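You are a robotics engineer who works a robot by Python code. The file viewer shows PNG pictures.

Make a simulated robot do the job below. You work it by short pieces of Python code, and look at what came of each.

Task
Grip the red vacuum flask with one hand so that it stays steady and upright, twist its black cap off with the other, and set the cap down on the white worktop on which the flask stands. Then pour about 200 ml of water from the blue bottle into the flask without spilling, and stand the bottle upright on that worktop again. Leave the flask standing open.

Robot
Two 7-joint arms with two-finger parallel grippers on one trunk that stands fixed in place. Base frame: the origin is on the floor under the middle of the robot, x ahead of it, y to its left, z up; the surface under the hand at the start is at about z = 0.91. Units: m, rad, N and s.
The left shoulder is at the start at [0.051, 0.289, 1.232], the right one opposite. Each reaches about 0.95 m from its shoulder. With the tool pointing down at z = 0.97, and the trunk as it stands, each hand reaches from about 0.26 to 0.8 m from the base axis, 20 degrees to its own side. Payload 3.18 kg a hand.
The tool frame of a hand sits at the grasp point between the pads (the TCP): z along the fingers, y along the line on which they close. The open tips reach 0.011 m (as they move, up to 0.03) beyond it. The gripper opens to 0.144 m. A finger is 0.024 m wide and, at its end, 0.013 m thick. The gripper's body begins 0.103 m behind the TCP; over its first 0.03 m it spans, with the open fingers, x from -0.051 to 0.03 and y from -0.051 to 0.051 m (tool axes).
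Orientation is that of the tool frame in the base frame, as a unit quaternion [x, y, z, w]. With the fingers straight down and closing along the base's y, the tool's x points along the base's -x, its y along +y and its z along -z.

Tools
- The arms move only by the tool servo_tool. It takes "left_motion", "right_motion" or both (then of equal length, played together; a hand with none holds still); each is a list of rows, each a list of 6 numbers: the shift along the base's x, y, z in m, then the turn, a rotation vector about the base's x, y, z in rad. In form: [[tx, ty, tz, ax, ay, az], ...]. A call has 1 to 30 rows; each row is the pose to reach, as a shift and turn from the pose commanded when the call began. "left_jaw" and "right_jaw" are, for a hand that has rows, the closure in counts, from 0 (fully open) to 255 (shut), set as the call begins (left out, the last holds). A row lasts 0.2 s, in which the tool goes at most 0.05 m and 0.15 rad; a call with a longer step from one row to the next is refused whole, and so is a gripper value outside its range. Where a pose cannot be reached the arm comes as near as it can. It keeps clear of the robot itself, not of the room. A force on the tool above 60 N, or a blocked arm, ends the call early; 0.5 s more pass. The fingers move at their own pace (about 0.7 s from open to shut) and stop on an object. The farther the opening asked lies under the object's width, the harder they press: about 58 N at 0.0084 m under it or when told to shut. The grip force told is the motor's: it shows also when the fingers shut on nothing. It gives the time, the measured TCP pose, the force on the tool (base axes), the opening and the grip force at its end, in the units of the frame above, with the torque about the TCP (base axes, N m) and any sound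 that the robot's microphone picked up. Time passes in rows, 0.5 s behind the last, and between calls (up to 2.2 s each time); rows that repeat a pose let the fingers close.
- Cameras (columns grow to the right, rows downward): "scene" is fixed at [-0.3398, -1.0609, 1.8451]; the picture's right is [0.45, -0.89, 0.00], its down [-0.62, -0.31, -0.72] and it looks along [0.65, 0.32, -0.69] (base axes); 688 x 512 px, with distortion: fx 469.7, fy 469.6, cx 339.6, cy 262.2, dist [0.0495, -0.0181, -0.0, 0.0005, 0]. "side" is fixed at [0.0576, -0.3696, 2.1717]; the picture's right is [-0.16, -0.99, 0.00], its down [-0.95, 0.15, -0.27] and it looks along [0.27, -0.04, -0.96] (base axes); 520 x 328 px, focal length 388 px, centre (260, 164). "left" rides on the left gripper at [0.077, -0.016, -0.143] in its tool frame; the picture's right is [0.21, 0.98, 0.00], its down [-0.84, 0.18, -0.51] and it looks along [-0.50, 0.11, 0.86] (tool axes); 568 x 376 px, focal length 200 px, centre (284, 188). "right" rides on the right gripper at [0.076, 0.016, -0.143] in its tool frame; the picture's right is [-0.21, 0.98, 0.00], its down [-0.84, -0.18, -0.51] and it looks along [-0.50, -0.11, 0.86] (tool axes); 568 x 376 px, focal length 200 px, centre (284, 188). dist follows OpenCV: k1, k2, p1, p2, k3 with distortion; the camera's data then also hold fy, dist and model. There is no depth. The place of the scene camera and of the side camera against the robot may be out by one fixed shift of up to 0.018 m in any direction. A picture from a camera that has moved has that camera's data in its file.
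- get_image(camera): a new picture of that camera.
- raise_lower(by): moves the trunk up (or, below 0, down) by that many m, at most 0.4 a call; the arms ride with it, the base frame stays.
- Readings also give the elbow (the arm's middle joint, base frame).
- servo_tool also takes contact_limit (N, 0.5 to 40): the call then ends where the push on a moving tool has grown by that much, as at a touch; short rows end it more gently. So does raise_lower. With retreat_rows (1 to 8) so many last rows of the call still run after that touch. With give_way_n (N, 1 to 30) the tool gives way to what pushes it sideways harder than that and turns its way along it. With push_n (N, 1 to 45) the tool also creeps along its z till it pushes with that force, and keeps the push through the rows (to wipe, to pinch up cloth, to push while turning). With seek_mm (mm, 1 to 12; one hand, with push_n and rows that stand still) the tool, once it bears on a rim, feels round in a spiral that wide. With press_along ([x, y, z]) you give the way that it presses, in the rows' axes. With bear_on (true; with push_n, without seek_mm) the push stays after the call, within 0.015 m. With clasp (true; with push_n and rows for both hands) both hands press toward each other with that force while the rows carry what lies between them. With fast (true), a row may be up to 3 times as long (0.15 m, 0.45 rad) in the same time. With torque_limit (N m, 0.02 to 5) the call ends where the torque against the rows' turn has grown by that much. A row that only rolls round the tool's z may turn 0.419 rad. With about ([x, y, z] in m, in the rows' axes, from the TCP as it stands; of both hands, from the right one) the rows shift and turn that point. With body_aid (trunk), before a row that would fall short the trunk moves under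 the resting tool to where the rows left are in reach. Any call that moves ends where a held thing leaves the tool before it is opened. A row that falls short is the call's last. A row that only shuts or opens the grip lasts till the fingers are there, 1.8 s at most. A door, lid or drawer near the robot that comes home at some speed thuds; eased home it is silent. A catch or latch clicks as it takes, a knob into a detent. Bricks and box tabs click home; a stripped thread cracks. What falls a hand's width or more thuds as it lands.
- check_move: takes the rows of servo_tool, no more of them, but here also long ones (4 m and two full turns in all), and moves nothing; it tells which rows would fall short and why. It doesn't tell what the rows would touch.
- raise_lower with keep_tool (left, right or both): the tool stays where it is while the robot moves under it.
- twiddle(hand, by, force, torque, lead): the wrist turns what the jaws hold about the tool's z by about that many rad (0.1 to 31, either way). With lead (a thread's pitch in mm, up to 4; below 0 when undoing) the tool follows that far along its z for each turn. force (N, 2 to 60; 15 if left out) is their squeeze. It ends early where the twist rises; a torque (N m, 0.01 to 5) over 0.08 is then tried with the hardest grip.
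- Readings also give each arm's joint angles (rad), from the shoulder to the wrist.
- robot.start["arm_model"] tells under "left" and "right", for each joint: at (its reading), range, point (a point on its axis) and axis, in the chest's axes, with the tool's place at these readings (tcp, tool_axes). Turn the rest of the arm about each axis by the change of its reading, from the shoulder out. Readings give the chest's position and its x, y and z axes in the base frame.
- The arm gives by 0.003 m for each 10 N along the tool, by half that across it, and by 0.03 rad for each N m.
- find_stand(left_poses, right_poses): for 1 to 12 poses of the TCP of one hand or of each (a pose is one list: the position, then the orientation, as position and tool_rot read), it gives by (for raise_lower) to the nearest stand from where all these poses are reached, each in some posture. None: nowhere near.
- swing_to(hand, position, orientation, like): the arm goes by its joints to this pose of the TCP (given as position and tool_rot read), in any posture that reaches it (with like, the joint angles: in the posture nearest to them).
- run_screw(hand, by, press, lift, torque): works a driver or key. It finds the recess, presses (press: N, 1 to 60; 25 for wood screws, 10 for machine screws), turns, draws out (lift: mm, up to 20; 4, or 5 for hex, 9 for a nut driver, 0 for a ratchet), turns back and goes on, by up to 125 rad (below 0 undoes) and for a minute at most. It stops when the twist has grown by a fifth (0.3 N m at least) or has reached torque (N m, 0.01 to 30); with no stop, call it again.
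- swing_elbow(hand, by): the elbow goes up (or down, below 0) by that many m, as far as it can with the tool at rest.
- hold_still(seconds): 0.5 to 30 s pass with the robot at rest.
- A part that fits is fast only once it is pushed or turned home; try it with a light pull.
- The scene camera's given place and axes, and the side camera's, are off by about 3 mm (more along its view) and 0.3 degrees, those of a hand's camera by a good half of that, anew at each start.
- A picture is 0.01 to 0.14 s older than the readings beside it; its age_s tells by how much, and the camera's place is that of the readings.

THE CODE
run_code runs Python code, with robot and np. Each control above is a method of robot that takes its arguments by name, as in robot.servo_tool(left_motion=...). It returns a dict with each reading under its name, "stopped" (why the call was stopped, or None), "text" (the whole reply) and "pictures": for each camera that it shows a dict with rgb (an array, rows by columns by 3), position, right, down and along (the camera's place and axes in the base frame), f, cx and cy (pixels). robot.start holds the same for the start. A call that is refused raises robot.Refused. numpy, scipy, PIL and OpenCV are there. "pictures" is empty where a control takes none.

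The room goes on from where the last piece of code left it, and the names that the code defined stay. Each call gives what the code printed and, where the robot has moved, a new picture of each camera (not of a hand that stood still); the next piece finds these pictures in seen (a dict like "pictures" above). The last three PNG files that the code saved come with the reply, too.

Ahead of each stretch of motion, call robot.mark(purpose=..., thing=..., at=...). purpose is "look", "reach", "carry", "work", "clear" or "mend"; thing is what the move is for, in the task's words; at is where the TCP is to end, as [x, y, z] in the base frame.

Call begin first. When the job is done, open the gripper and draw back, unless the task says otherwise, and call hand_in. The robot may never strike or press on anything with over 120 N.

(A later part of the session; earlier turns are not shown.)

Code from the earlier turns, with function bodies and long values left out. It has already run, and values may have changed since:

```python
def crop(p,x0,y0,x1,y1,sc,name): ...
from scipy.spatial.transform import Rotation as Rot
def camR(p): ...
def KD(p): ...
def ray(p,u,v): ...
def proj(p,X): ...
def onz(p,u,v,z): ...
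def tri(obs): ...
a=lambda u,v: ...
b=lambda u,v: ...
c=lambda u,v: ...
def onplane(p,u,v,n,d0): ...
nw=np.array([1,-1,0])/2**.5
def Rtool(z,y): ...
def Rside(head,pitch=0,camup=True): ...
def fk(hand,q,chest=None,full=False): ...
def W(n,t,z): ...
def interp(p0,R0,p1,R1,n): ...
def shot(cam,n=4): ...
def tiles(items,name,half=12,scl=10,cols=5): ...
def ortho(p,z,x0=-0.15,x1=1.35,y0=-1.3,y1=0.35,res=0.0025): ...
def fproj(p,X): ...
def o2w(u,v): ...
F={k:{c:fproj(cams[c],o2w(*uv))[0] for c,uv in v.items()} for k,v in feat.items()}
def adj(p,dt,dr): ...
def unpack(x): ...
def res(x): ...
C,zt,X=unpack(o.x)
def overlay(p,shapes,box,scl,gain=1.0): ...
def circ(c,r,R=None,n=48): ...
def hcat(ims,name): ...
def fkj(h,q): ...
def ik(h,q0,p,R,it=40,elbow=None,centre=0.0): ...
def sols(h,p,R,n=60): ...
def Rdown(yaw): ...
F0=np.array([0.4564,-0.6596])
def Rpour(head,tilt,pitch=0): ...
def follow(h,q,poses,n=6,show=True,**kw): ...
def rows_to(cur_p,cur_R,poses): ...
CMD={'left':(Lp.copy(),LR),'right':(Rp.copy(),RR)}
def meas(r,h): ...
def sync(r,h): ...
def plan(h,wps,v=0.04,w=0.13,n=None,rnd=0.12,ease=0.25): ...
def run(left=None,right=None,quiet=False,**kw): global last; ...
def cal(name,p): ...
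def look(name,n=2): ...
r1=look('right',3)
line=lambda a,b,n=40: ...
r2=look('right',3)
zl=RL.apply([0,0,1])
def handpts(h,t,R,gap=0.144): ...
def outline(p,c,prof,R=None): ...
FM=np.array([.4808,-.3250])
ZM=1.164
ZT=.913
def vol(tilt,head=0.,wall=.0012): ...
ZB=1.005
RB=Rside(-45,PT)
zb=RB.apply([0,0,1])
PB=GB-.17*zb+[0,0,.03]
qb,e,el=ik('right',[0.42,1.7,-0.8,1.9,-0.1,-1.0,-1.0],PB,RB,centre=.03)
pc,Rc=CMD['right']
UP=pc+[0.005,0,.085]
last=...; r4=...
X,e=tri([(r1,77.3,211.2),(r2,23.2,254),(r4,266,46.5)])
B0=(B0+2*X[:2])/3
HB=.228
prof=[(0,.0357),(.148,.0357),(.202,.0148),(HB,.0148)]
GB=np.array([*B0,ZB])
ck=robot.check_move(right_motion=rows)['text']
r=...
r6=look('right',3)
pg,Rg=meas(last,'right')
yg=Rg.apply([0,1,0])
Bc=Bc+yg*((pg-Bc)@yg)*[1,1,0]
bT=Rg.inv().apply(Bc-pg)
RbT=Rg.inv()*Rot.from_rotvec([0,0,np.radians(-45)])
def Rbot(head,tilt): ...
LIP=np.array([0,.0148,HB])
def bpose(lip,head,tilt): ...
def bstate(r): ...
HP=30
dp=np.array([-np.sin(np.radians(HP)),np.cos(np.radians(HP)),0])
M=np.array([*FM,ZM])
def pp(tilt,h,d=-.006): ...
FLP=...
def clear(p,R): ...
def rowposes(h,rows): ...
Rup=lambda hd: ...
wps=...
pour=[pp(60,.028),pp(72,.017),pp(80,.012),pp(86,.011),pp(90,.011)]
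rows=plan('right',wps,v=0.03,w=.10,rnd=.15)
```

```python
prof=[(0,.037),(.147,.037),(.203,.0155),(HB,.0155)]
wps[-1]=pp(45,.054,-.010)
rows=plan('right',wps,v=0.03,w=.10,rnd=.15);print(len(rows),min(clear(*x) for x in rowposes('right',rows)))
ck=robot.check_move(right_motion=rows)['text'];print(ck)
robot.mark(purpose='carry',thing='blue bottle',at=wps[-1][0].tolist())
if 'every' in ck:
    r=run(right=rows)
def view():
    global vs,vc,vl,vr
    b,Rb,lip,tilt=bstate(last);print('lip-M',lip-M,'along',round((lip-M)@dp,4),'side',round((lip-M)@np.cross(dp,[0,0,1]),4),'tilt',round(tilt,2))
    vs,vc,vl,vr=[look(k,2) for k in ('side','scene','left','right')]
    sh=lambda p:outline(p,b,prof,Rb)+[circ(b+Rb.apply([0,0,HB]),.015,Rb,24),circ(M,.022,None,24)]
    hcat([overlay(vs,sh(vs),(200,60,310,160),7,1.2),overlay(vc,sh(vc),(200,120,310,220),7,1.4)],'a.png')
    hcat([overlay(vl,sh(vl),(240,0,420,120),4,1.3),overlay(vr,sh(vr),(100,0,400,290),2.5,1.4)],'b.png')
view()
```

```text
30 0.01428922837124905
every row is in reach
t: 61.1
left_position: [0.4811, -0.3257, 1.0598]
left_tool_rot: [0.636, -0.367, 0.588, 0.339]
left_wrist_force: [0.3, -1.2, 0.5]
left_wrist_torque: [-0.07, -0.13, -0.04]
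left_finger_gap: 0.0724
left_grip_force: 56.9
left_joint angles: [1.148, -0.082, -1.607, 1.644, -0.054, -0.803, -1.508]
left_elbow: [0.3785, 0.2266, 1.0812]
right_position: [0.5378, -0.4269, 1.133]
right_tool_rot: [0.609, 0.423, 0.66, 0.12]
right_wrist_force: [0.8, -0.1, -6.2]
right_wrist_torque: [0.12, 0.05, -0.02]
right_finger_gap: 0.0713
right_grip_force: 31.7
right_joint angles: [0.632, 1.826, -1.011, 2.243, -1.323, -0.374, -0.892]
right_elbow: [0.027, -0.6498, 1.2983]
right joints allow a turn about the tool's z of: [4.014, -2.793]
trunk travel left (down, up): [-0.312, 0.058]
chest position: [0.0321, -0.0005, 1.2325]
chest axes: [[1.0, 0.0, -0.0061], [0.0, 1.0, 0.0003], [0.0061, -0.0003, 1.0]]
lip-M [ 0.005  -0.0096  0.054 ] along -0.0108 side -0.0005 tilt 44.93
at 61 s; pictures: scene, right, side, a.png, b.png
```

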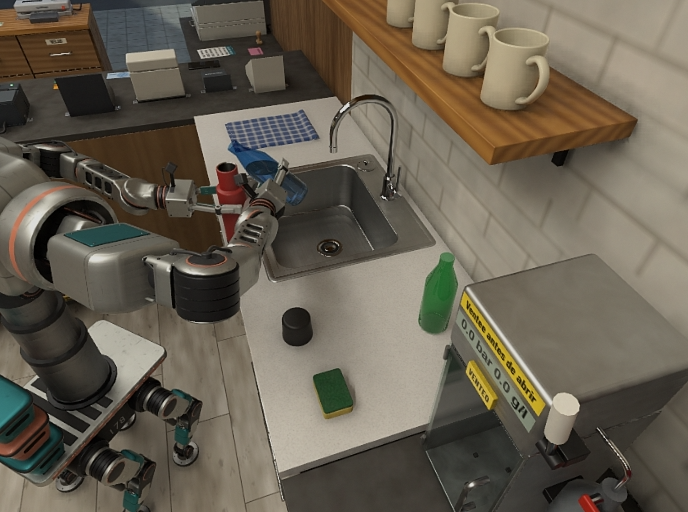

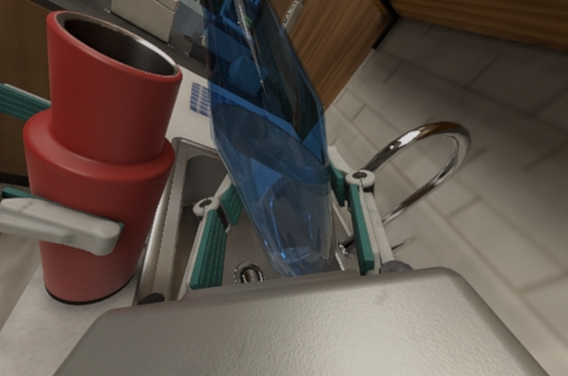

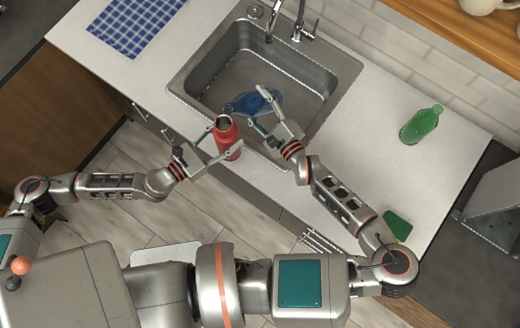

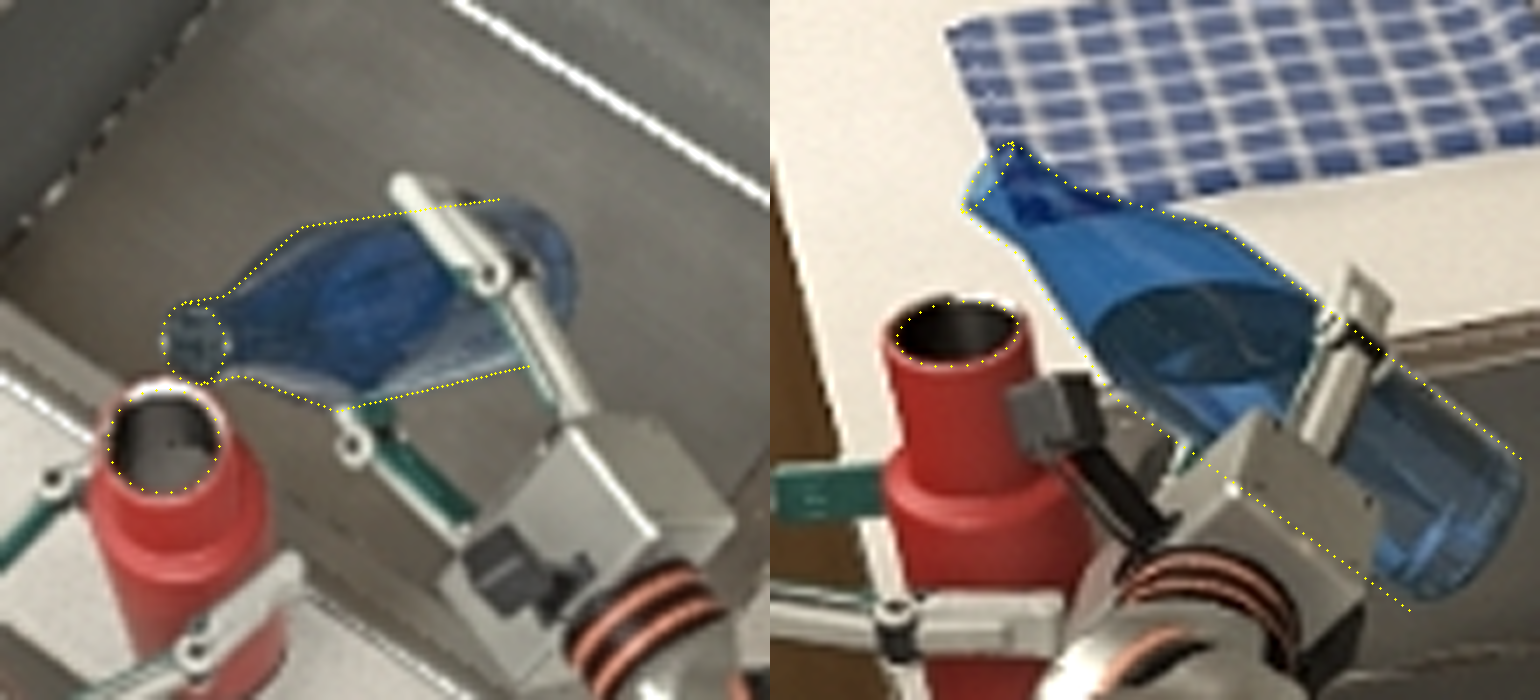

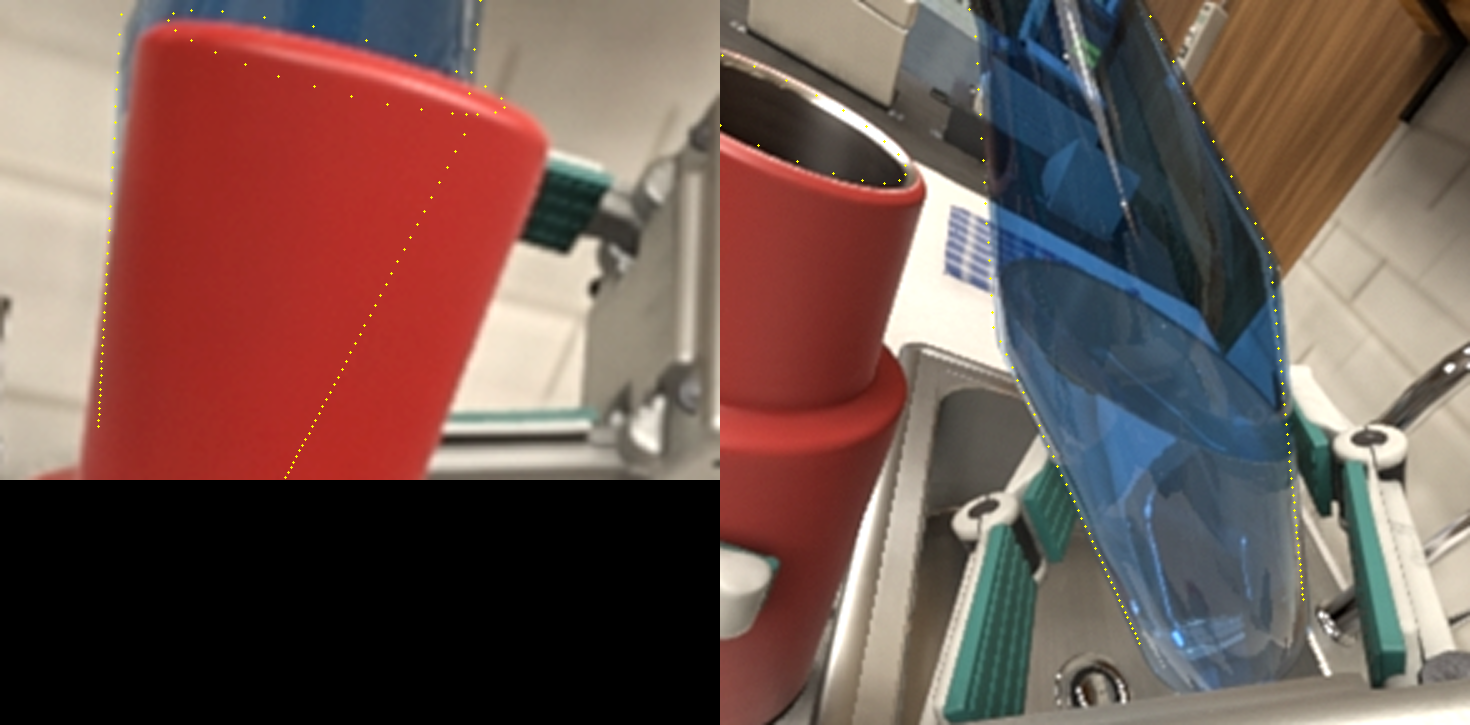

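```python
LOG=[]
def weigh(sec):
    global last
    r=last=robot.hold_still(seconds=sec);f=r.get('right_mean force',r['right_wrist_force'])
    LOG.append((r['t'],bstate(r)[3],sec,f,r['right_wrist_torque']));print(LOG[-1],'left',r.get('left_mean force',r['left_wrist_force']),r.get('sound'));return r
r=weigh(3);print([k for k in r if 'force' in k])
rows=plan('right',[pp(53,.039,-.008),pp(61,.028,-.007),pp(70,.019,-.006)],v=.012,w=.05,rnd=.2);print(len(rows),min(clear(*x) for x in rowposes('right',rows)))
robot.mark(purpose='work',thing='blue bottle',at=pp(85,.011)[0].tolist())
r=run(right=rows,quiet=True);print(r['stopped'])
r=weigh(3);view()
```

```text
(64.1, np.float64(44.83960267639885), 3, [0.0, -0.06, -6.16], [0.07, 0.04, 0.01]) left [0.04, -0.75, 0.54] None
['left_wrist_force', 'left_mean force', 'left_grip_force', 'right_wrist_force', 'right_mean force', 'right_grip_force']
12 0.008539665222077384
None
(69.9, np.float64(69.9474844619996), 3, [-0.05, 0.1, -6.28], [0.08, 0.07, 0.0]) left [-0.04, -0.29, 0.59] None
lip-M [ 0.0033 -0.0063  0.0185] along -0.0071 side -0.0003 tilt 69.95
at 70 s; pictures: scene, right, side, a.png, b.png
```

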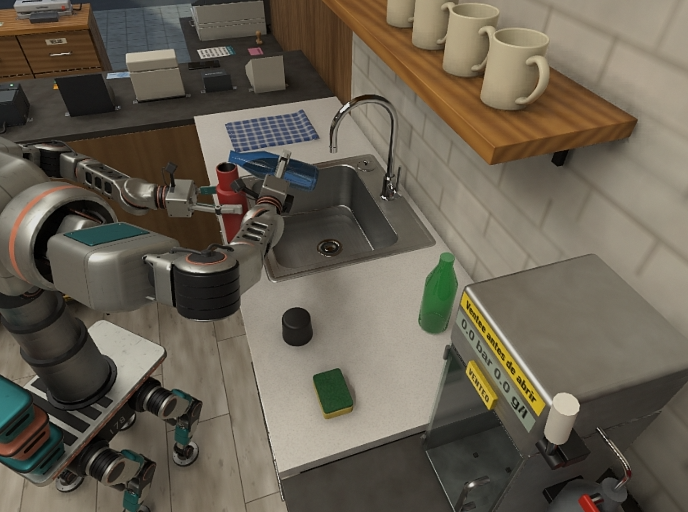

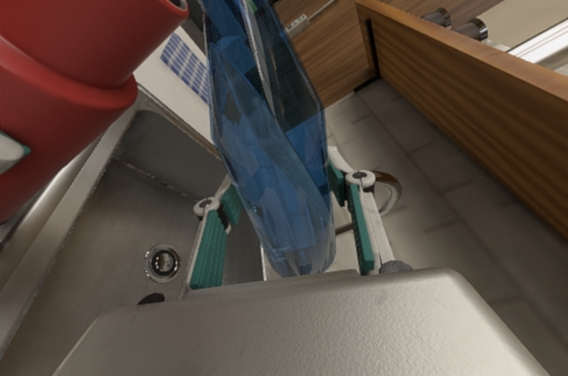

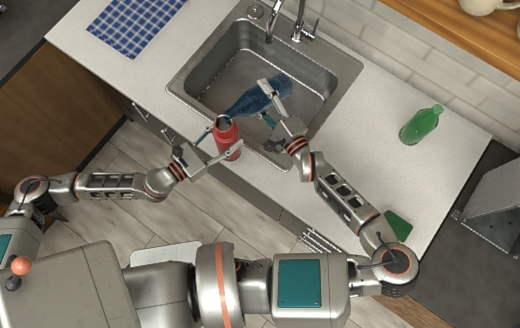

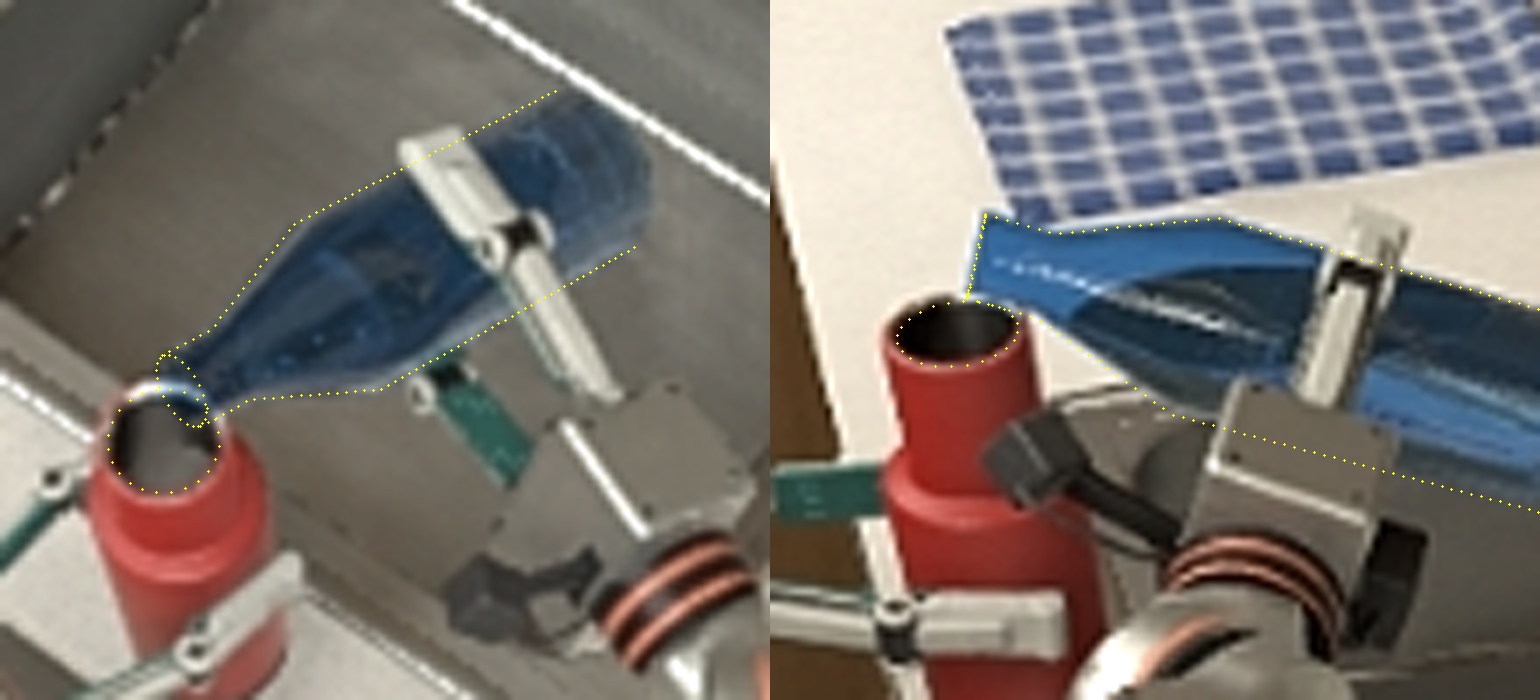

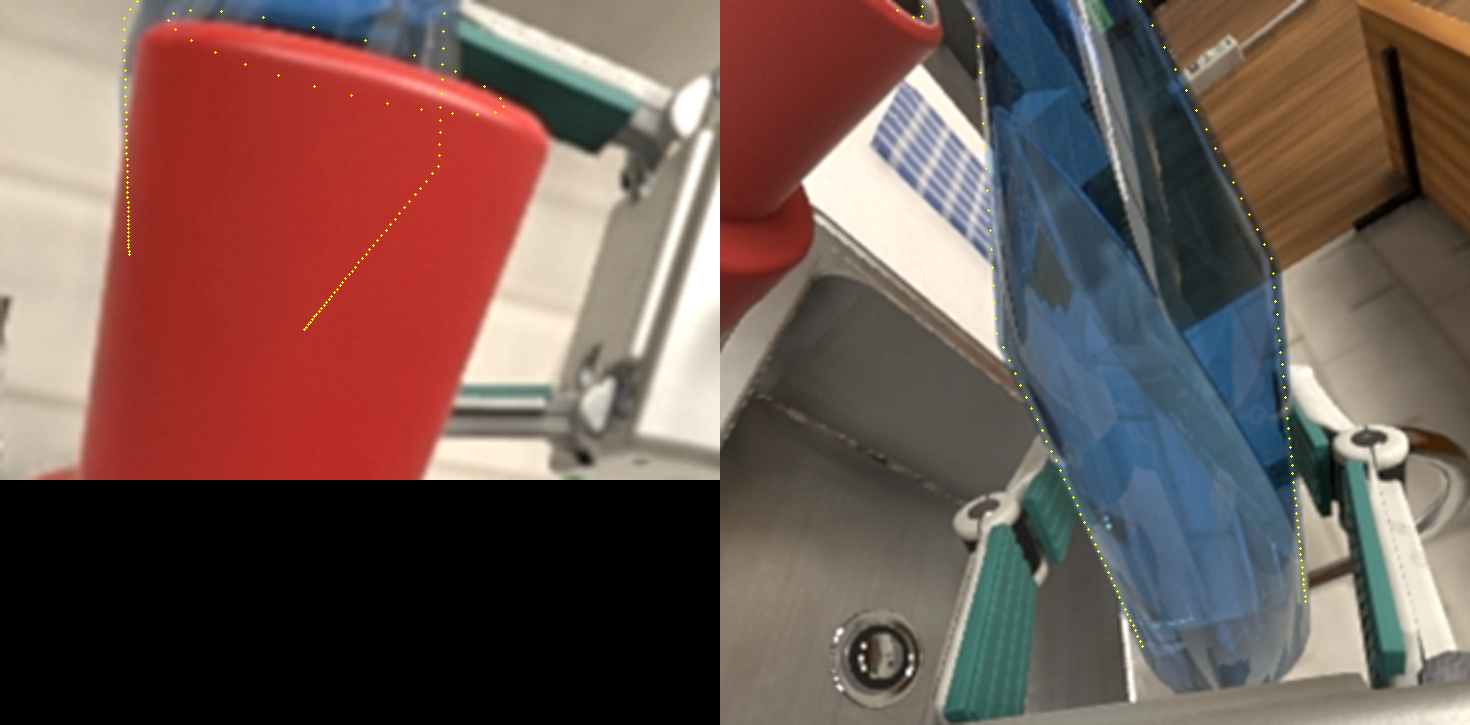

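```python
V0=np.pi*.035**2*(.130-.002)*1e6;print(V0,[(t,round(V0-vol(t,wall=.002))) for t in (78,79,80,82,84,85,86,87)])
hof=lambda t:float(np.interp(t,[45,53,61,70,78,82,86],[.054,.039,.028,.019,.0135,.0115,.0105]))
def tiltrows(ts,d=-.005): return rows_to(*CMD['right'],[pp(t,hof(t),d) for t in ts])
ts=[70.6,71.8,73.2,74.6,75.8,76.8,77.6,78.2]+list(np.linspace(78.6,82,12))
r=run(right=tiltrows(ts),quiet=True);print(r['stopped'],r['right_wrist_force'],[l for l in r['text'].split('\n') if 'sound' in l or 'heard' in l])
view()
crop(vc,205,140,275,195,14,'c.png')
```

```text
492.6017280828796 [(78, -16), (79, 9), (80, 35), (82, 92), (84, 151), (85, 181), (86, 211), (87, 240)]
None [0.4, -0.5, -5.6] []
lip-M [ 0.0031 -0.0044  0.0108] along -0.0053 side 0.0005 tilt 82.0
at 79 s; pictures: scene, right, side, a.png, b.png, c.png
```

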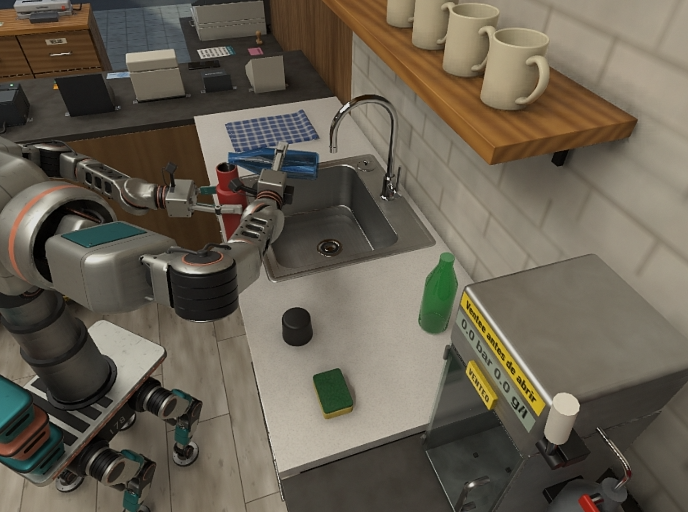

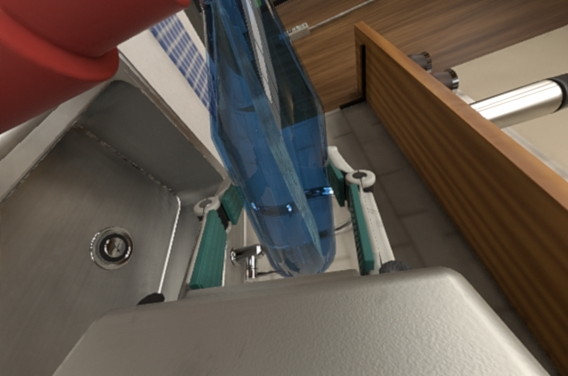

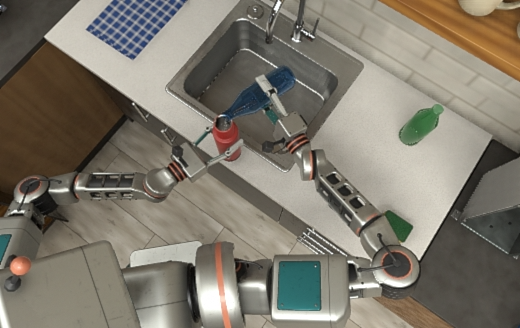

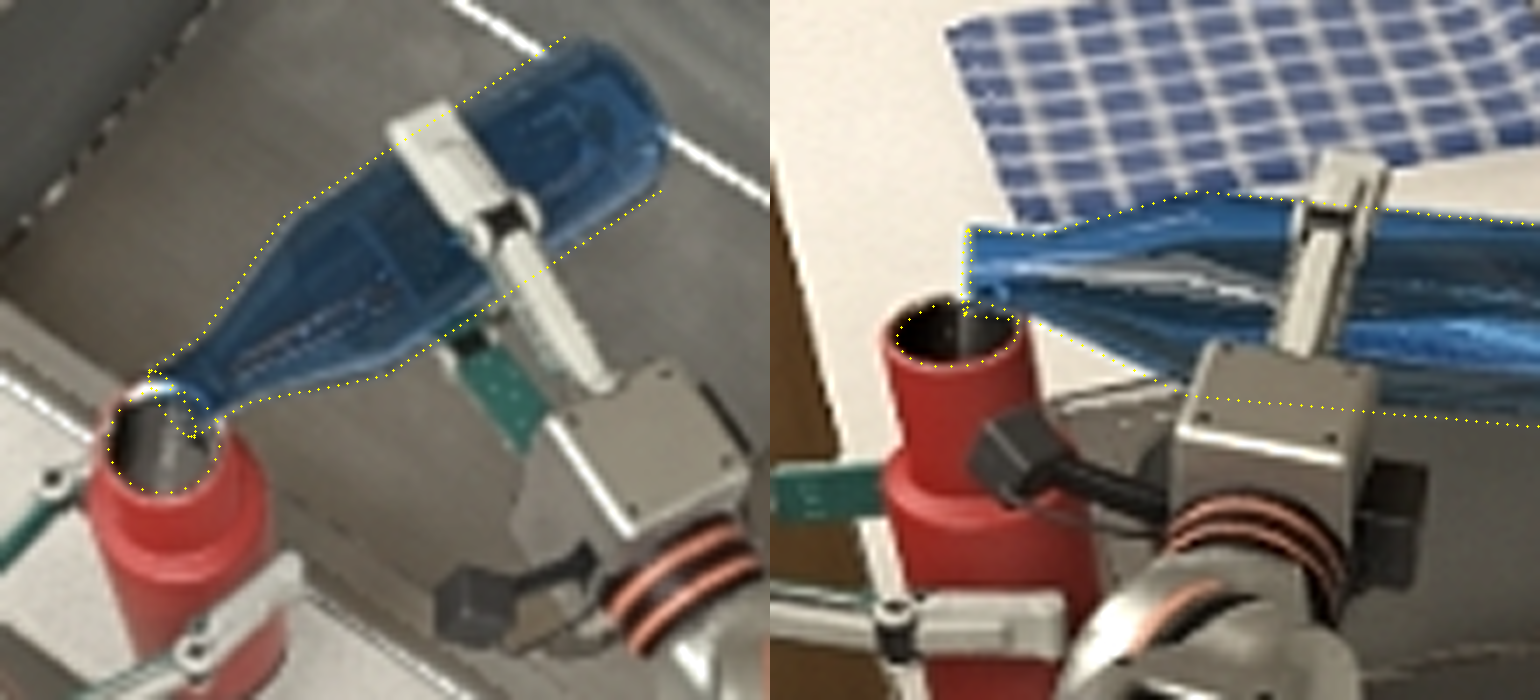

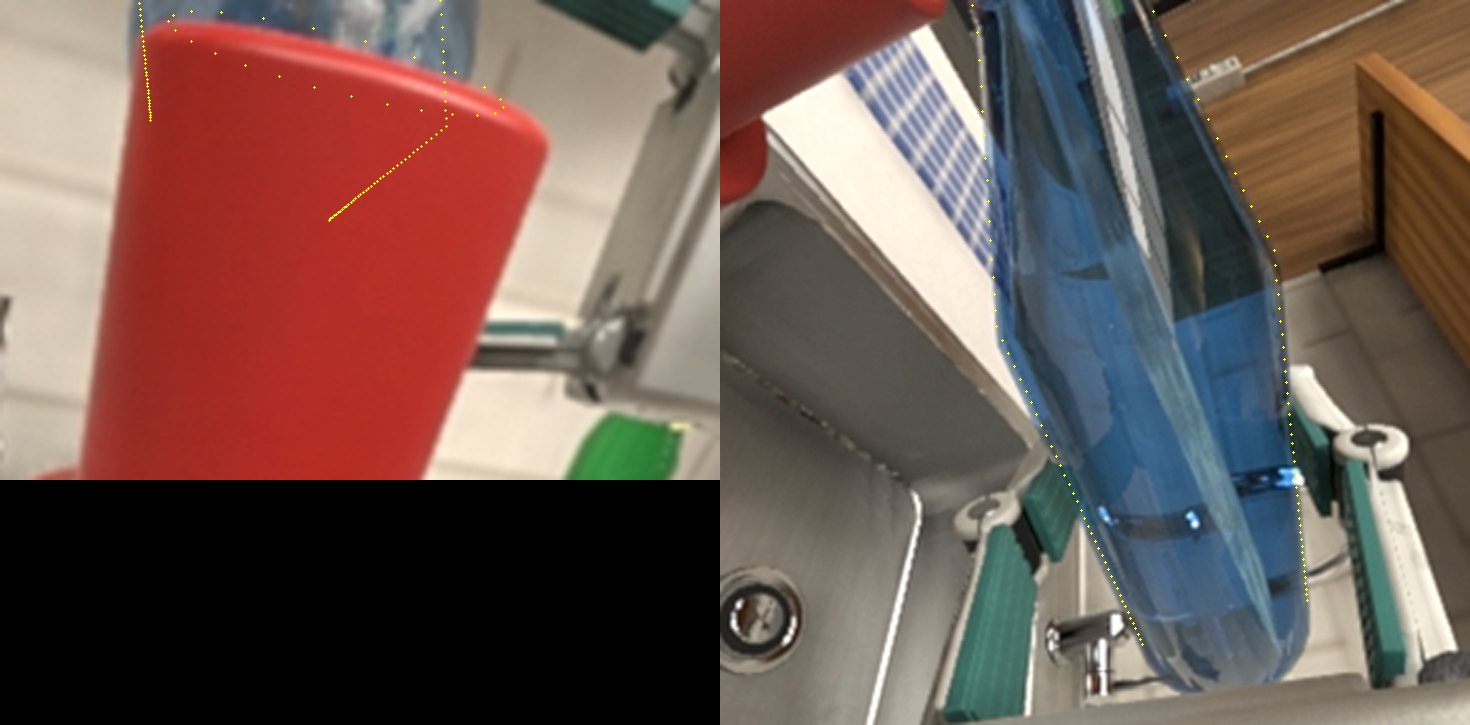

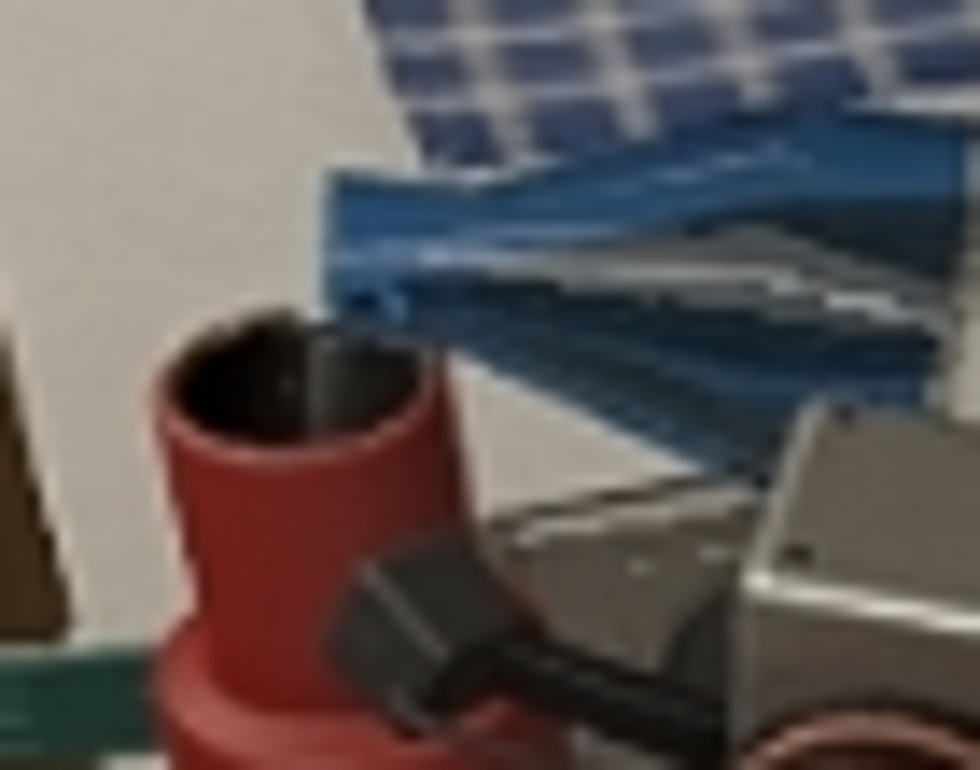

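```python
r=weigh(3);out=(LOG[-1][3][2]+6.22)/9.81*1000;print('out',out)
if out<125:
    r=run(right=tiltrows(np.linspace(82.25,84.5,10))+[],quiet=True);print(r['stopped'],r['t'])
    r=weigh(2);r=weigh(3);print('out',(LOG[-1][3][2]+6.22)/9.81*1000)
```

```text
(85.4, np.float64(81.99962127264504), 3, [0.13, 0.06, -5.36], [0.07, 0.02, -0.04]) left [-0.09, -0.28, 0.28] None
out 87.66564729867477
None 88.0
(90.3, np.float64(84.32857887975004), 2, [0.1, -0.09, -4.99], [0.07, 0.0, 0.03]) left [-0.11, -0.18, 0.12] None
(93.7, np.float64(84.32857887975004), 3, [-0.23, -0.04, -4.74], [0.04, 0.01, -0.01]) left [0.05, -0.36, 0.28] None
out 150.86646279306825
at 94 s; pictures: scene, right, side
```

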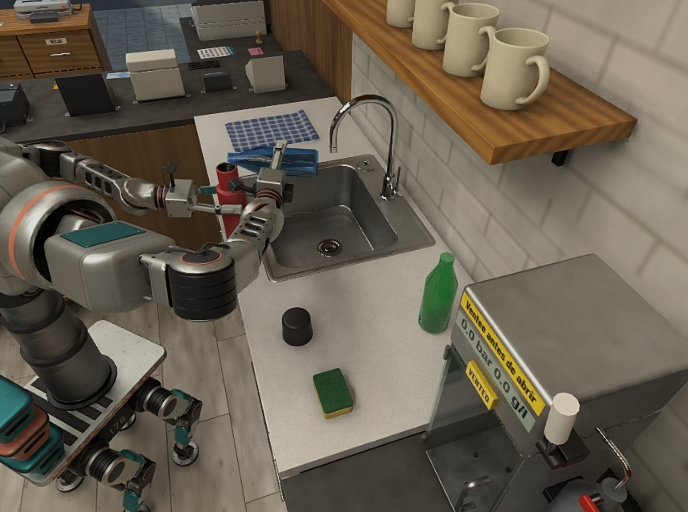

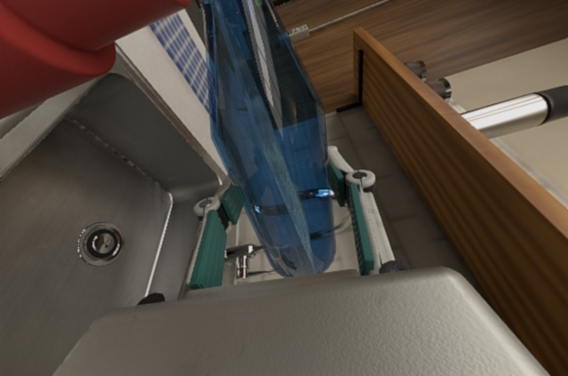

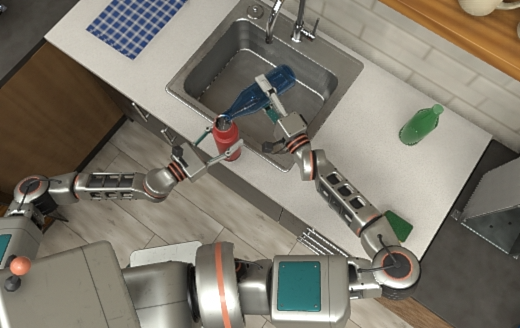

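```python
r=run(right=tiltrows(np.linspace(84.7,86.2,8)),quiet=True);print(r['stopped'],r['t'],bstate(r)[3])
r=weigh(3.5);print('out',(LOG[-1][3][2]+6.22)/9.81*1000)
r=run(right=tiltrows([85.9,85.2,84.2,83,81.6,80.2,79,78.3,78]),quiet=True);print(r['stopped'],r['t'])
r=weigh(5);print('out',(LOG[-1][3][2]+6.22)/9.81*1000)
view()
```

```text
None 99.2 85.81509781055534
(103.0, np.float64(85.81509781055534), 3.5, [-0.07, 0.0, -4.27], [0.03, 0.0, 0.01]) left [-0.09, -0.26, -0.05] None
out 198.77675840978594
None 105.5
(110.8, np.float64(77.8907827537917), 5, [0.1, 0.01, -4.22], [0.06, 0.06, -0.01]) left [-0.1, -0.28, 0.16] None
out 203.8735983690112
lip-M [ 0.0024 -0.0054  0.0139] along -0.0059 side -0.0006 tilt 77.89
at 111 s; pictures: scene, right, side, a.png, b.png
```

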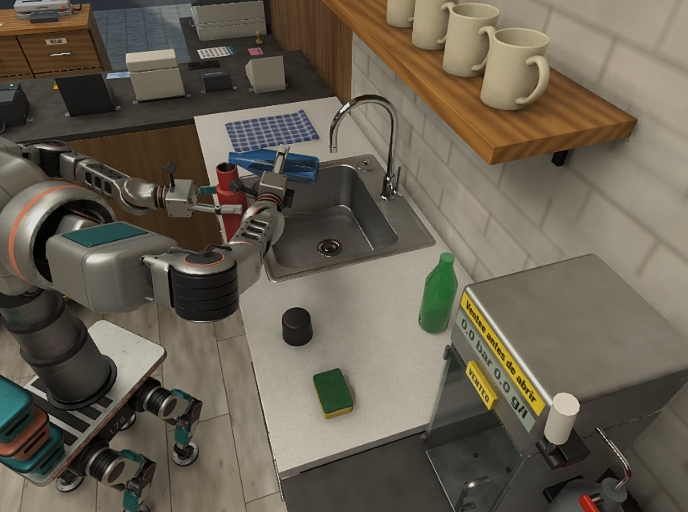

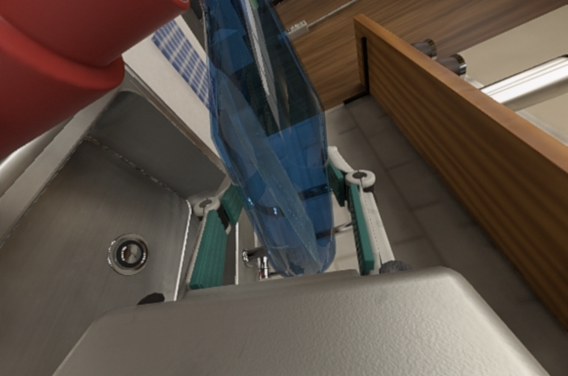

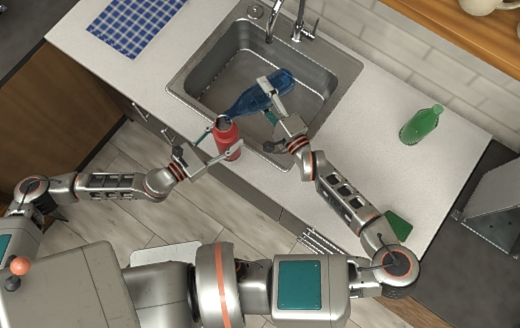

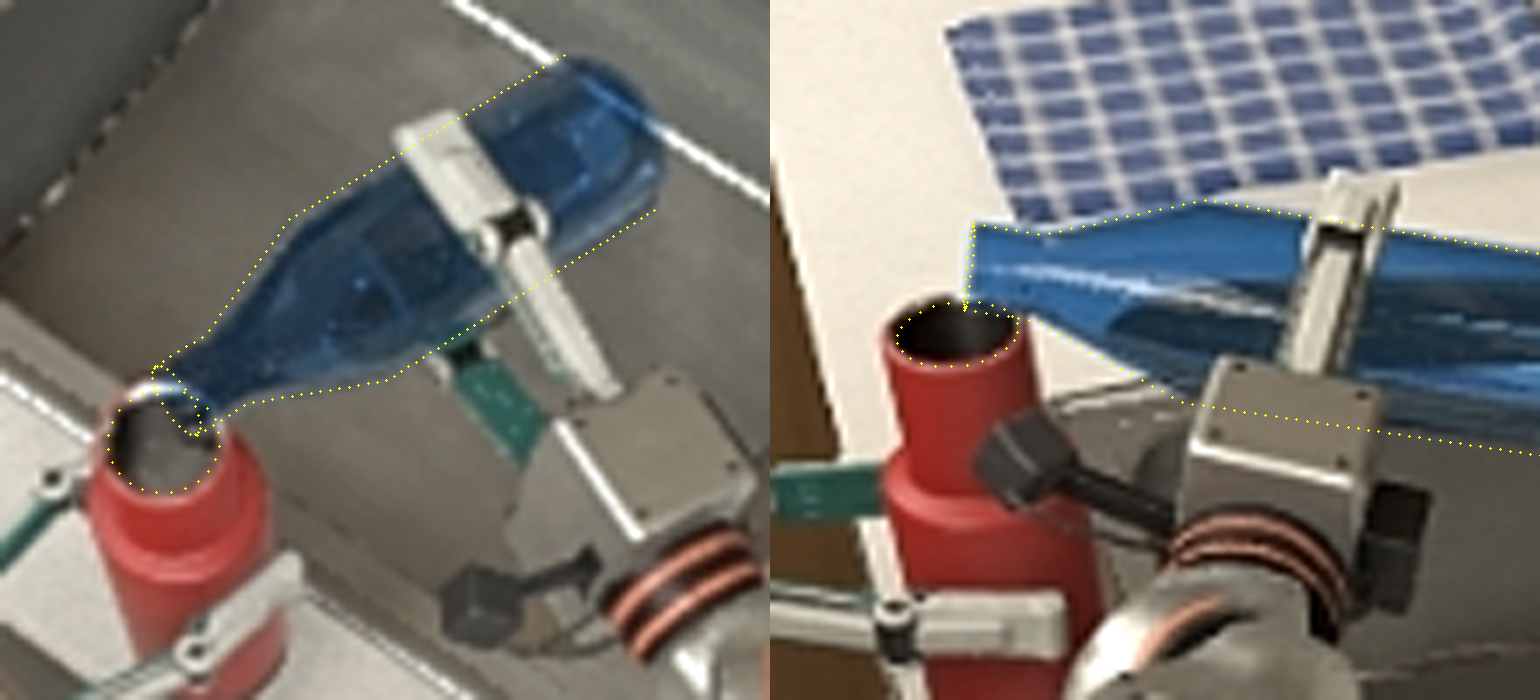

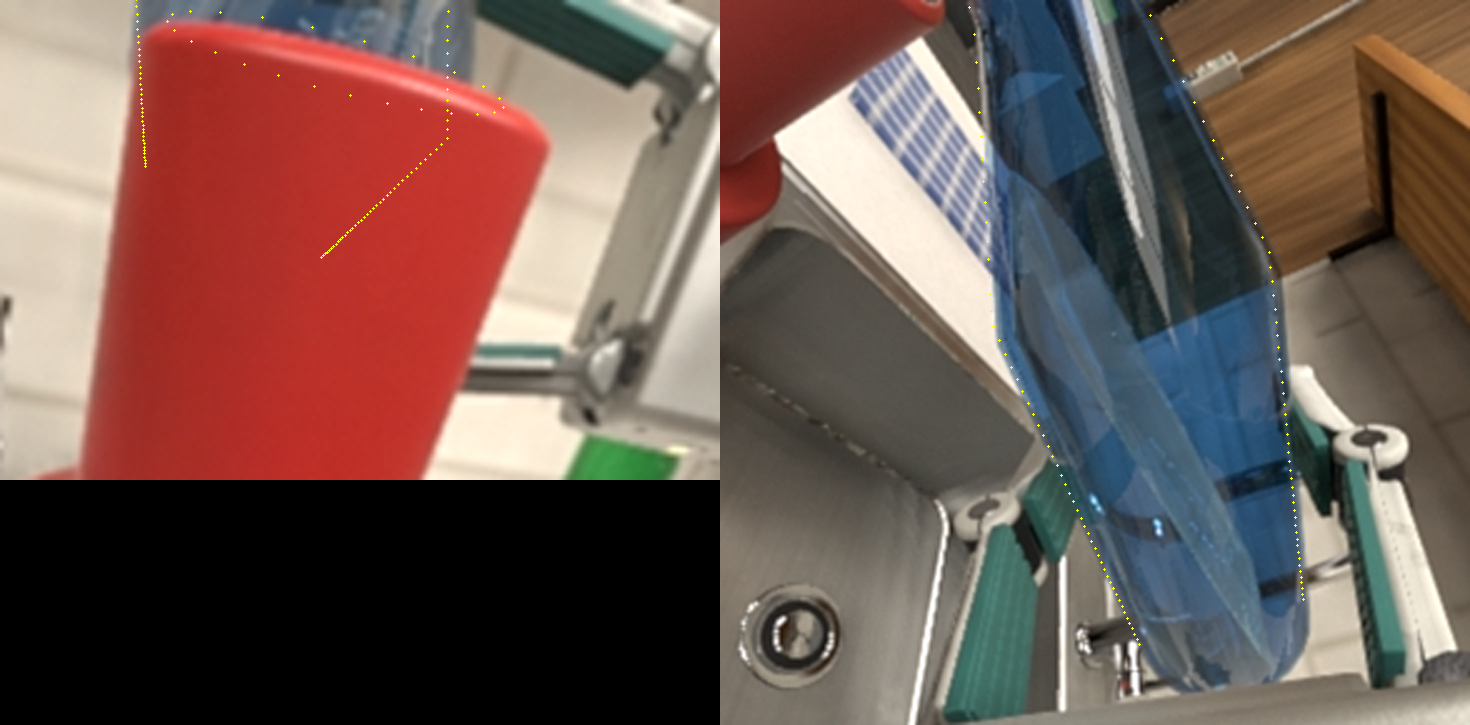

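```python
pe=pg-nw*.008
wps=[pp(58,.042,-.025),pp(35,.068,-.07),([.565,-.56,1.115],Rup(16)),([.575,-.79,1.075],Rup(-30)),(pe+[-.004,.004,.04],Rg),(pe+[0,0,.007],Rg)]
rows=plan('right',wps,v=0.033,w=.11,rnd=.12,ease=.18);A=np.diff(np.vstack([np.zeros(6),rows]),axis=0)
mc=min(clear(*x) for x in rowposes('right',rows))
print(len(rows),mc,np.linalg.norm(A[:,:3],axis=1).max(),np.linalg.norm(A[:,3:],axis=1).max())
ck=robot.check_move(right_motion=rows)['text'];print(ck)
if 'every' in ck and mc>.006:
    robot.mark(purpose='carry',thing='blue bottle',at=pe.tolist())
    r=run(right=rows);print(bstate(r)[0],bstate(r)[3])
    r7=look('right',2);b,Rb,_,_=bstate(r)
    hcat([overlay(r7,outline(r7,b,prof,Rb)+[circ(b+Rb.apply([0,0,.130-.052]),.035)],(180,0,380,290),4,1.5)],'a.png')
```

```text
30 0.008031646738132331 0.0326070710217092 0.10877556060130127
every row is in reach
t: 117.2
left_position: [0.4809, -0.3254, 1.0598]
left_tool_rot: [0.638, -0.367, 0.587, 0.336]
left_wrist_force: [-0.7, 0.3, 1.2]
left_wrist_torque: [0.05, -0.1, 0.0]
left_finger_gap: 0.0724
left_grip_force: 57.5
left_joint angles: [1.15, -0.082, -1.609, 1.646, -0.047, -0.806, -1.51]
left_elbow: [0.3793, 0.2297, 1.086]
right_position: [0.629, -0.8935, 1.0131]
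right_tool_rot: [0.695, -0.29, 0.608, 0.253]
right_wrist_force: [0.6, 0.4, -5.0]
right_wrist_torque: [0.0, 0.02, 0.0]
right_finger_gap: 0.0713
right_grip_force: 31.9
right_joint angles: [0.569, 1.265, -0.759, 1.18, -0.129, -0.707, -1.133]
right_elbow: [0.1374, -0.626, 1.1369]
right joints allow a turn about the tool's z of: [6.283, -2.094]
trunk travel left (down, up): [-0.312, 0.058]
chest position: [0.0321, -0.0004, 1.2337]
chest axes: [[1.0, 0.0, -0.0056], [0.0, 1.0, 0.0003], [0.0056, -0.0003, 1.0]]
[ 0.629  -0.8934  0.9201] 0.16217264873998571
at 117 s; pictures: scene, right, side, a.png
```

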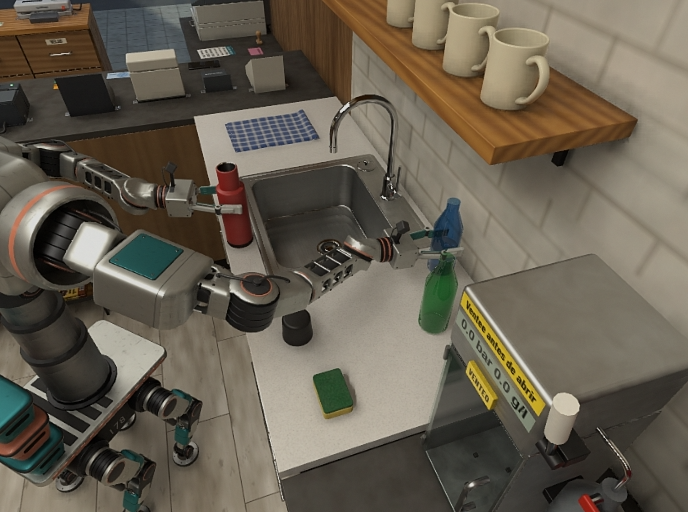

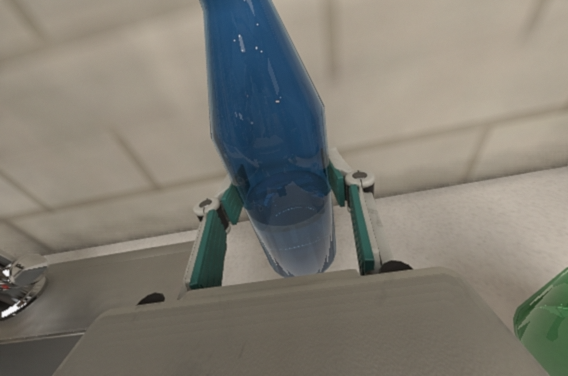

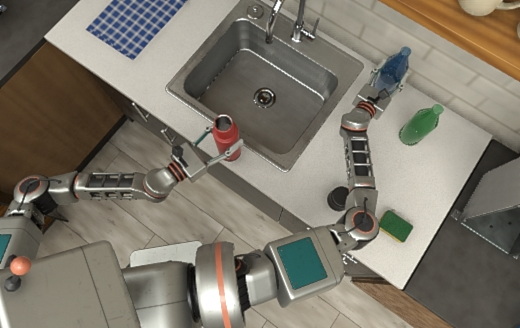

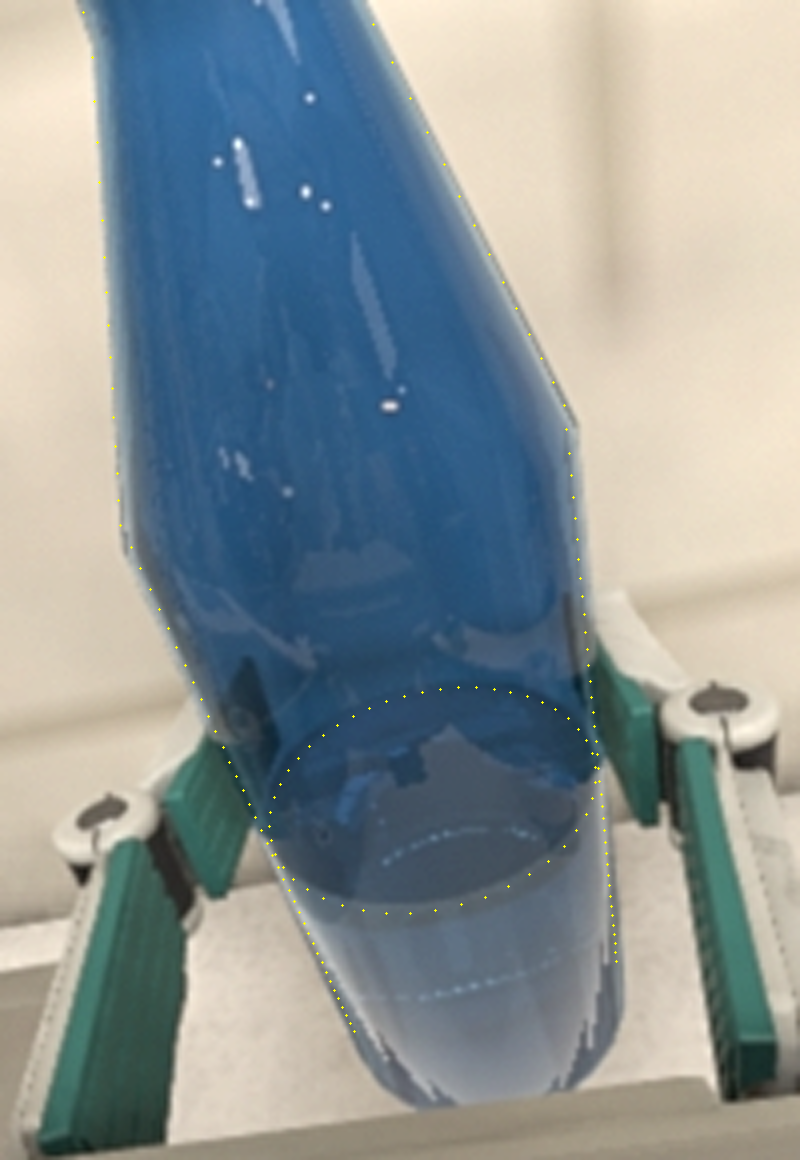

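```python
r=run(right=[[0,0,-z,0,0,0] for z in (.003,.006,.008,.009)],contact_limit=6,quiet=True);print(meas(r,'right')[0],r['stopped'],r['right_wrist_force'],r['right_wrist_torque'])
pe,Re=CMD['right'];RF=Rside(45,5);zf=RF.apply([0,0,1]);GF=np.array([*FM,1.055]);RF2=Rside(28,5)
w1=[(pe-.12*zb+[0,0,.01],Re),([.52,-.62,1.06],Rside(0,5)),(GF-.125*zf,RF),(GF,RF)]
w2=[(GF+[0,0,.035],RF),([*F0,1.09],RF2),([*F0,1.055],RF2)]
w3=[(np.array([*F0,1.07])-.11*RF2.apply([0,0,1]),RF2),(np.array([*F0,1.13])-.15*RF2.apply([0,0,1]),RF2)]
q=follow('right',r['right_joint angles'],w1+w2+w3)
sync(r,'left');pl,Rl=CMD['left'];wl=[(pl-.10*zl,Rl),(pl-.2*zl+[0.01,.01,.03],Rl)]
lr=rows_to(pl,Rl,wl);rr=rows_to(pe,Re,w1+w2+w3)
print(robot.check_move(right_motion=rr,left_motion=lr+[lr[-1]]*(len(rr)-2))['text'])
```

```text
[ 0.6296 -0.894   1.0065] None [-0.4, 0.0, -1.0] [0.12, 0.04, -0.04]
[ 0.545 -0.81   1.031] [ 0.27  1.61 -0.78  1.75  0.05 -1.14 -0.73] [ 0.08 -0.65  1.23] 0.0
[ 0.52 -0.62  1.06] [ 0.24  1.92 -1.03  2.03 -1.   -0.91  0.02] [ 0.04 -0.64  1.33] 0.0
[ 0.393 -0.413  1.066] [ 0.12  2.06 -1.09  2.21 -1.84 -1.18  0.56] [ 0.05 -0.62  1.38] 0.0
[ 0.481 -0.325  1.055] [ 0.05  1.74 -0.68  2.23 -1.9  -0.6   0.32] [ 0.07 -0.65  1.27] 0.0
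[ 0.481 -0.325  1.09 ] [ 0.1   1.83 -0.67  2.28 -1.84 -0.61  0.36] [ 0.07 -0.65  1.31] 0.0
[ 0.456 -0.66   1.09 ] [ 0.18  1.98 -1.12  1.59 -1.79 -1.35  1.06] [ 0.04 -0.63  1.35] 0.0
[ 0.456 -0.66   1.055] [ 0.16  1.9  -1.13  1.55 -1.8  -1.36  1.01] [ 0.05 -0.64  1.32] 0.0
[ 0.36  -0.711  1.08 ] [ 0.26  2.   -1.43  1.47 -1.66 -1.71  1.19] [ 0.03 -0.63  1.35] 0.0
[ 0.324 -0.73   1.143] [ 0.33  2.12 -1.49  1.45 -1.63 -1.83  1.35] [ 0.   -0.62  1.39] 0.0
every row is in reach
at 118 s; pictures: scene, right, side
```

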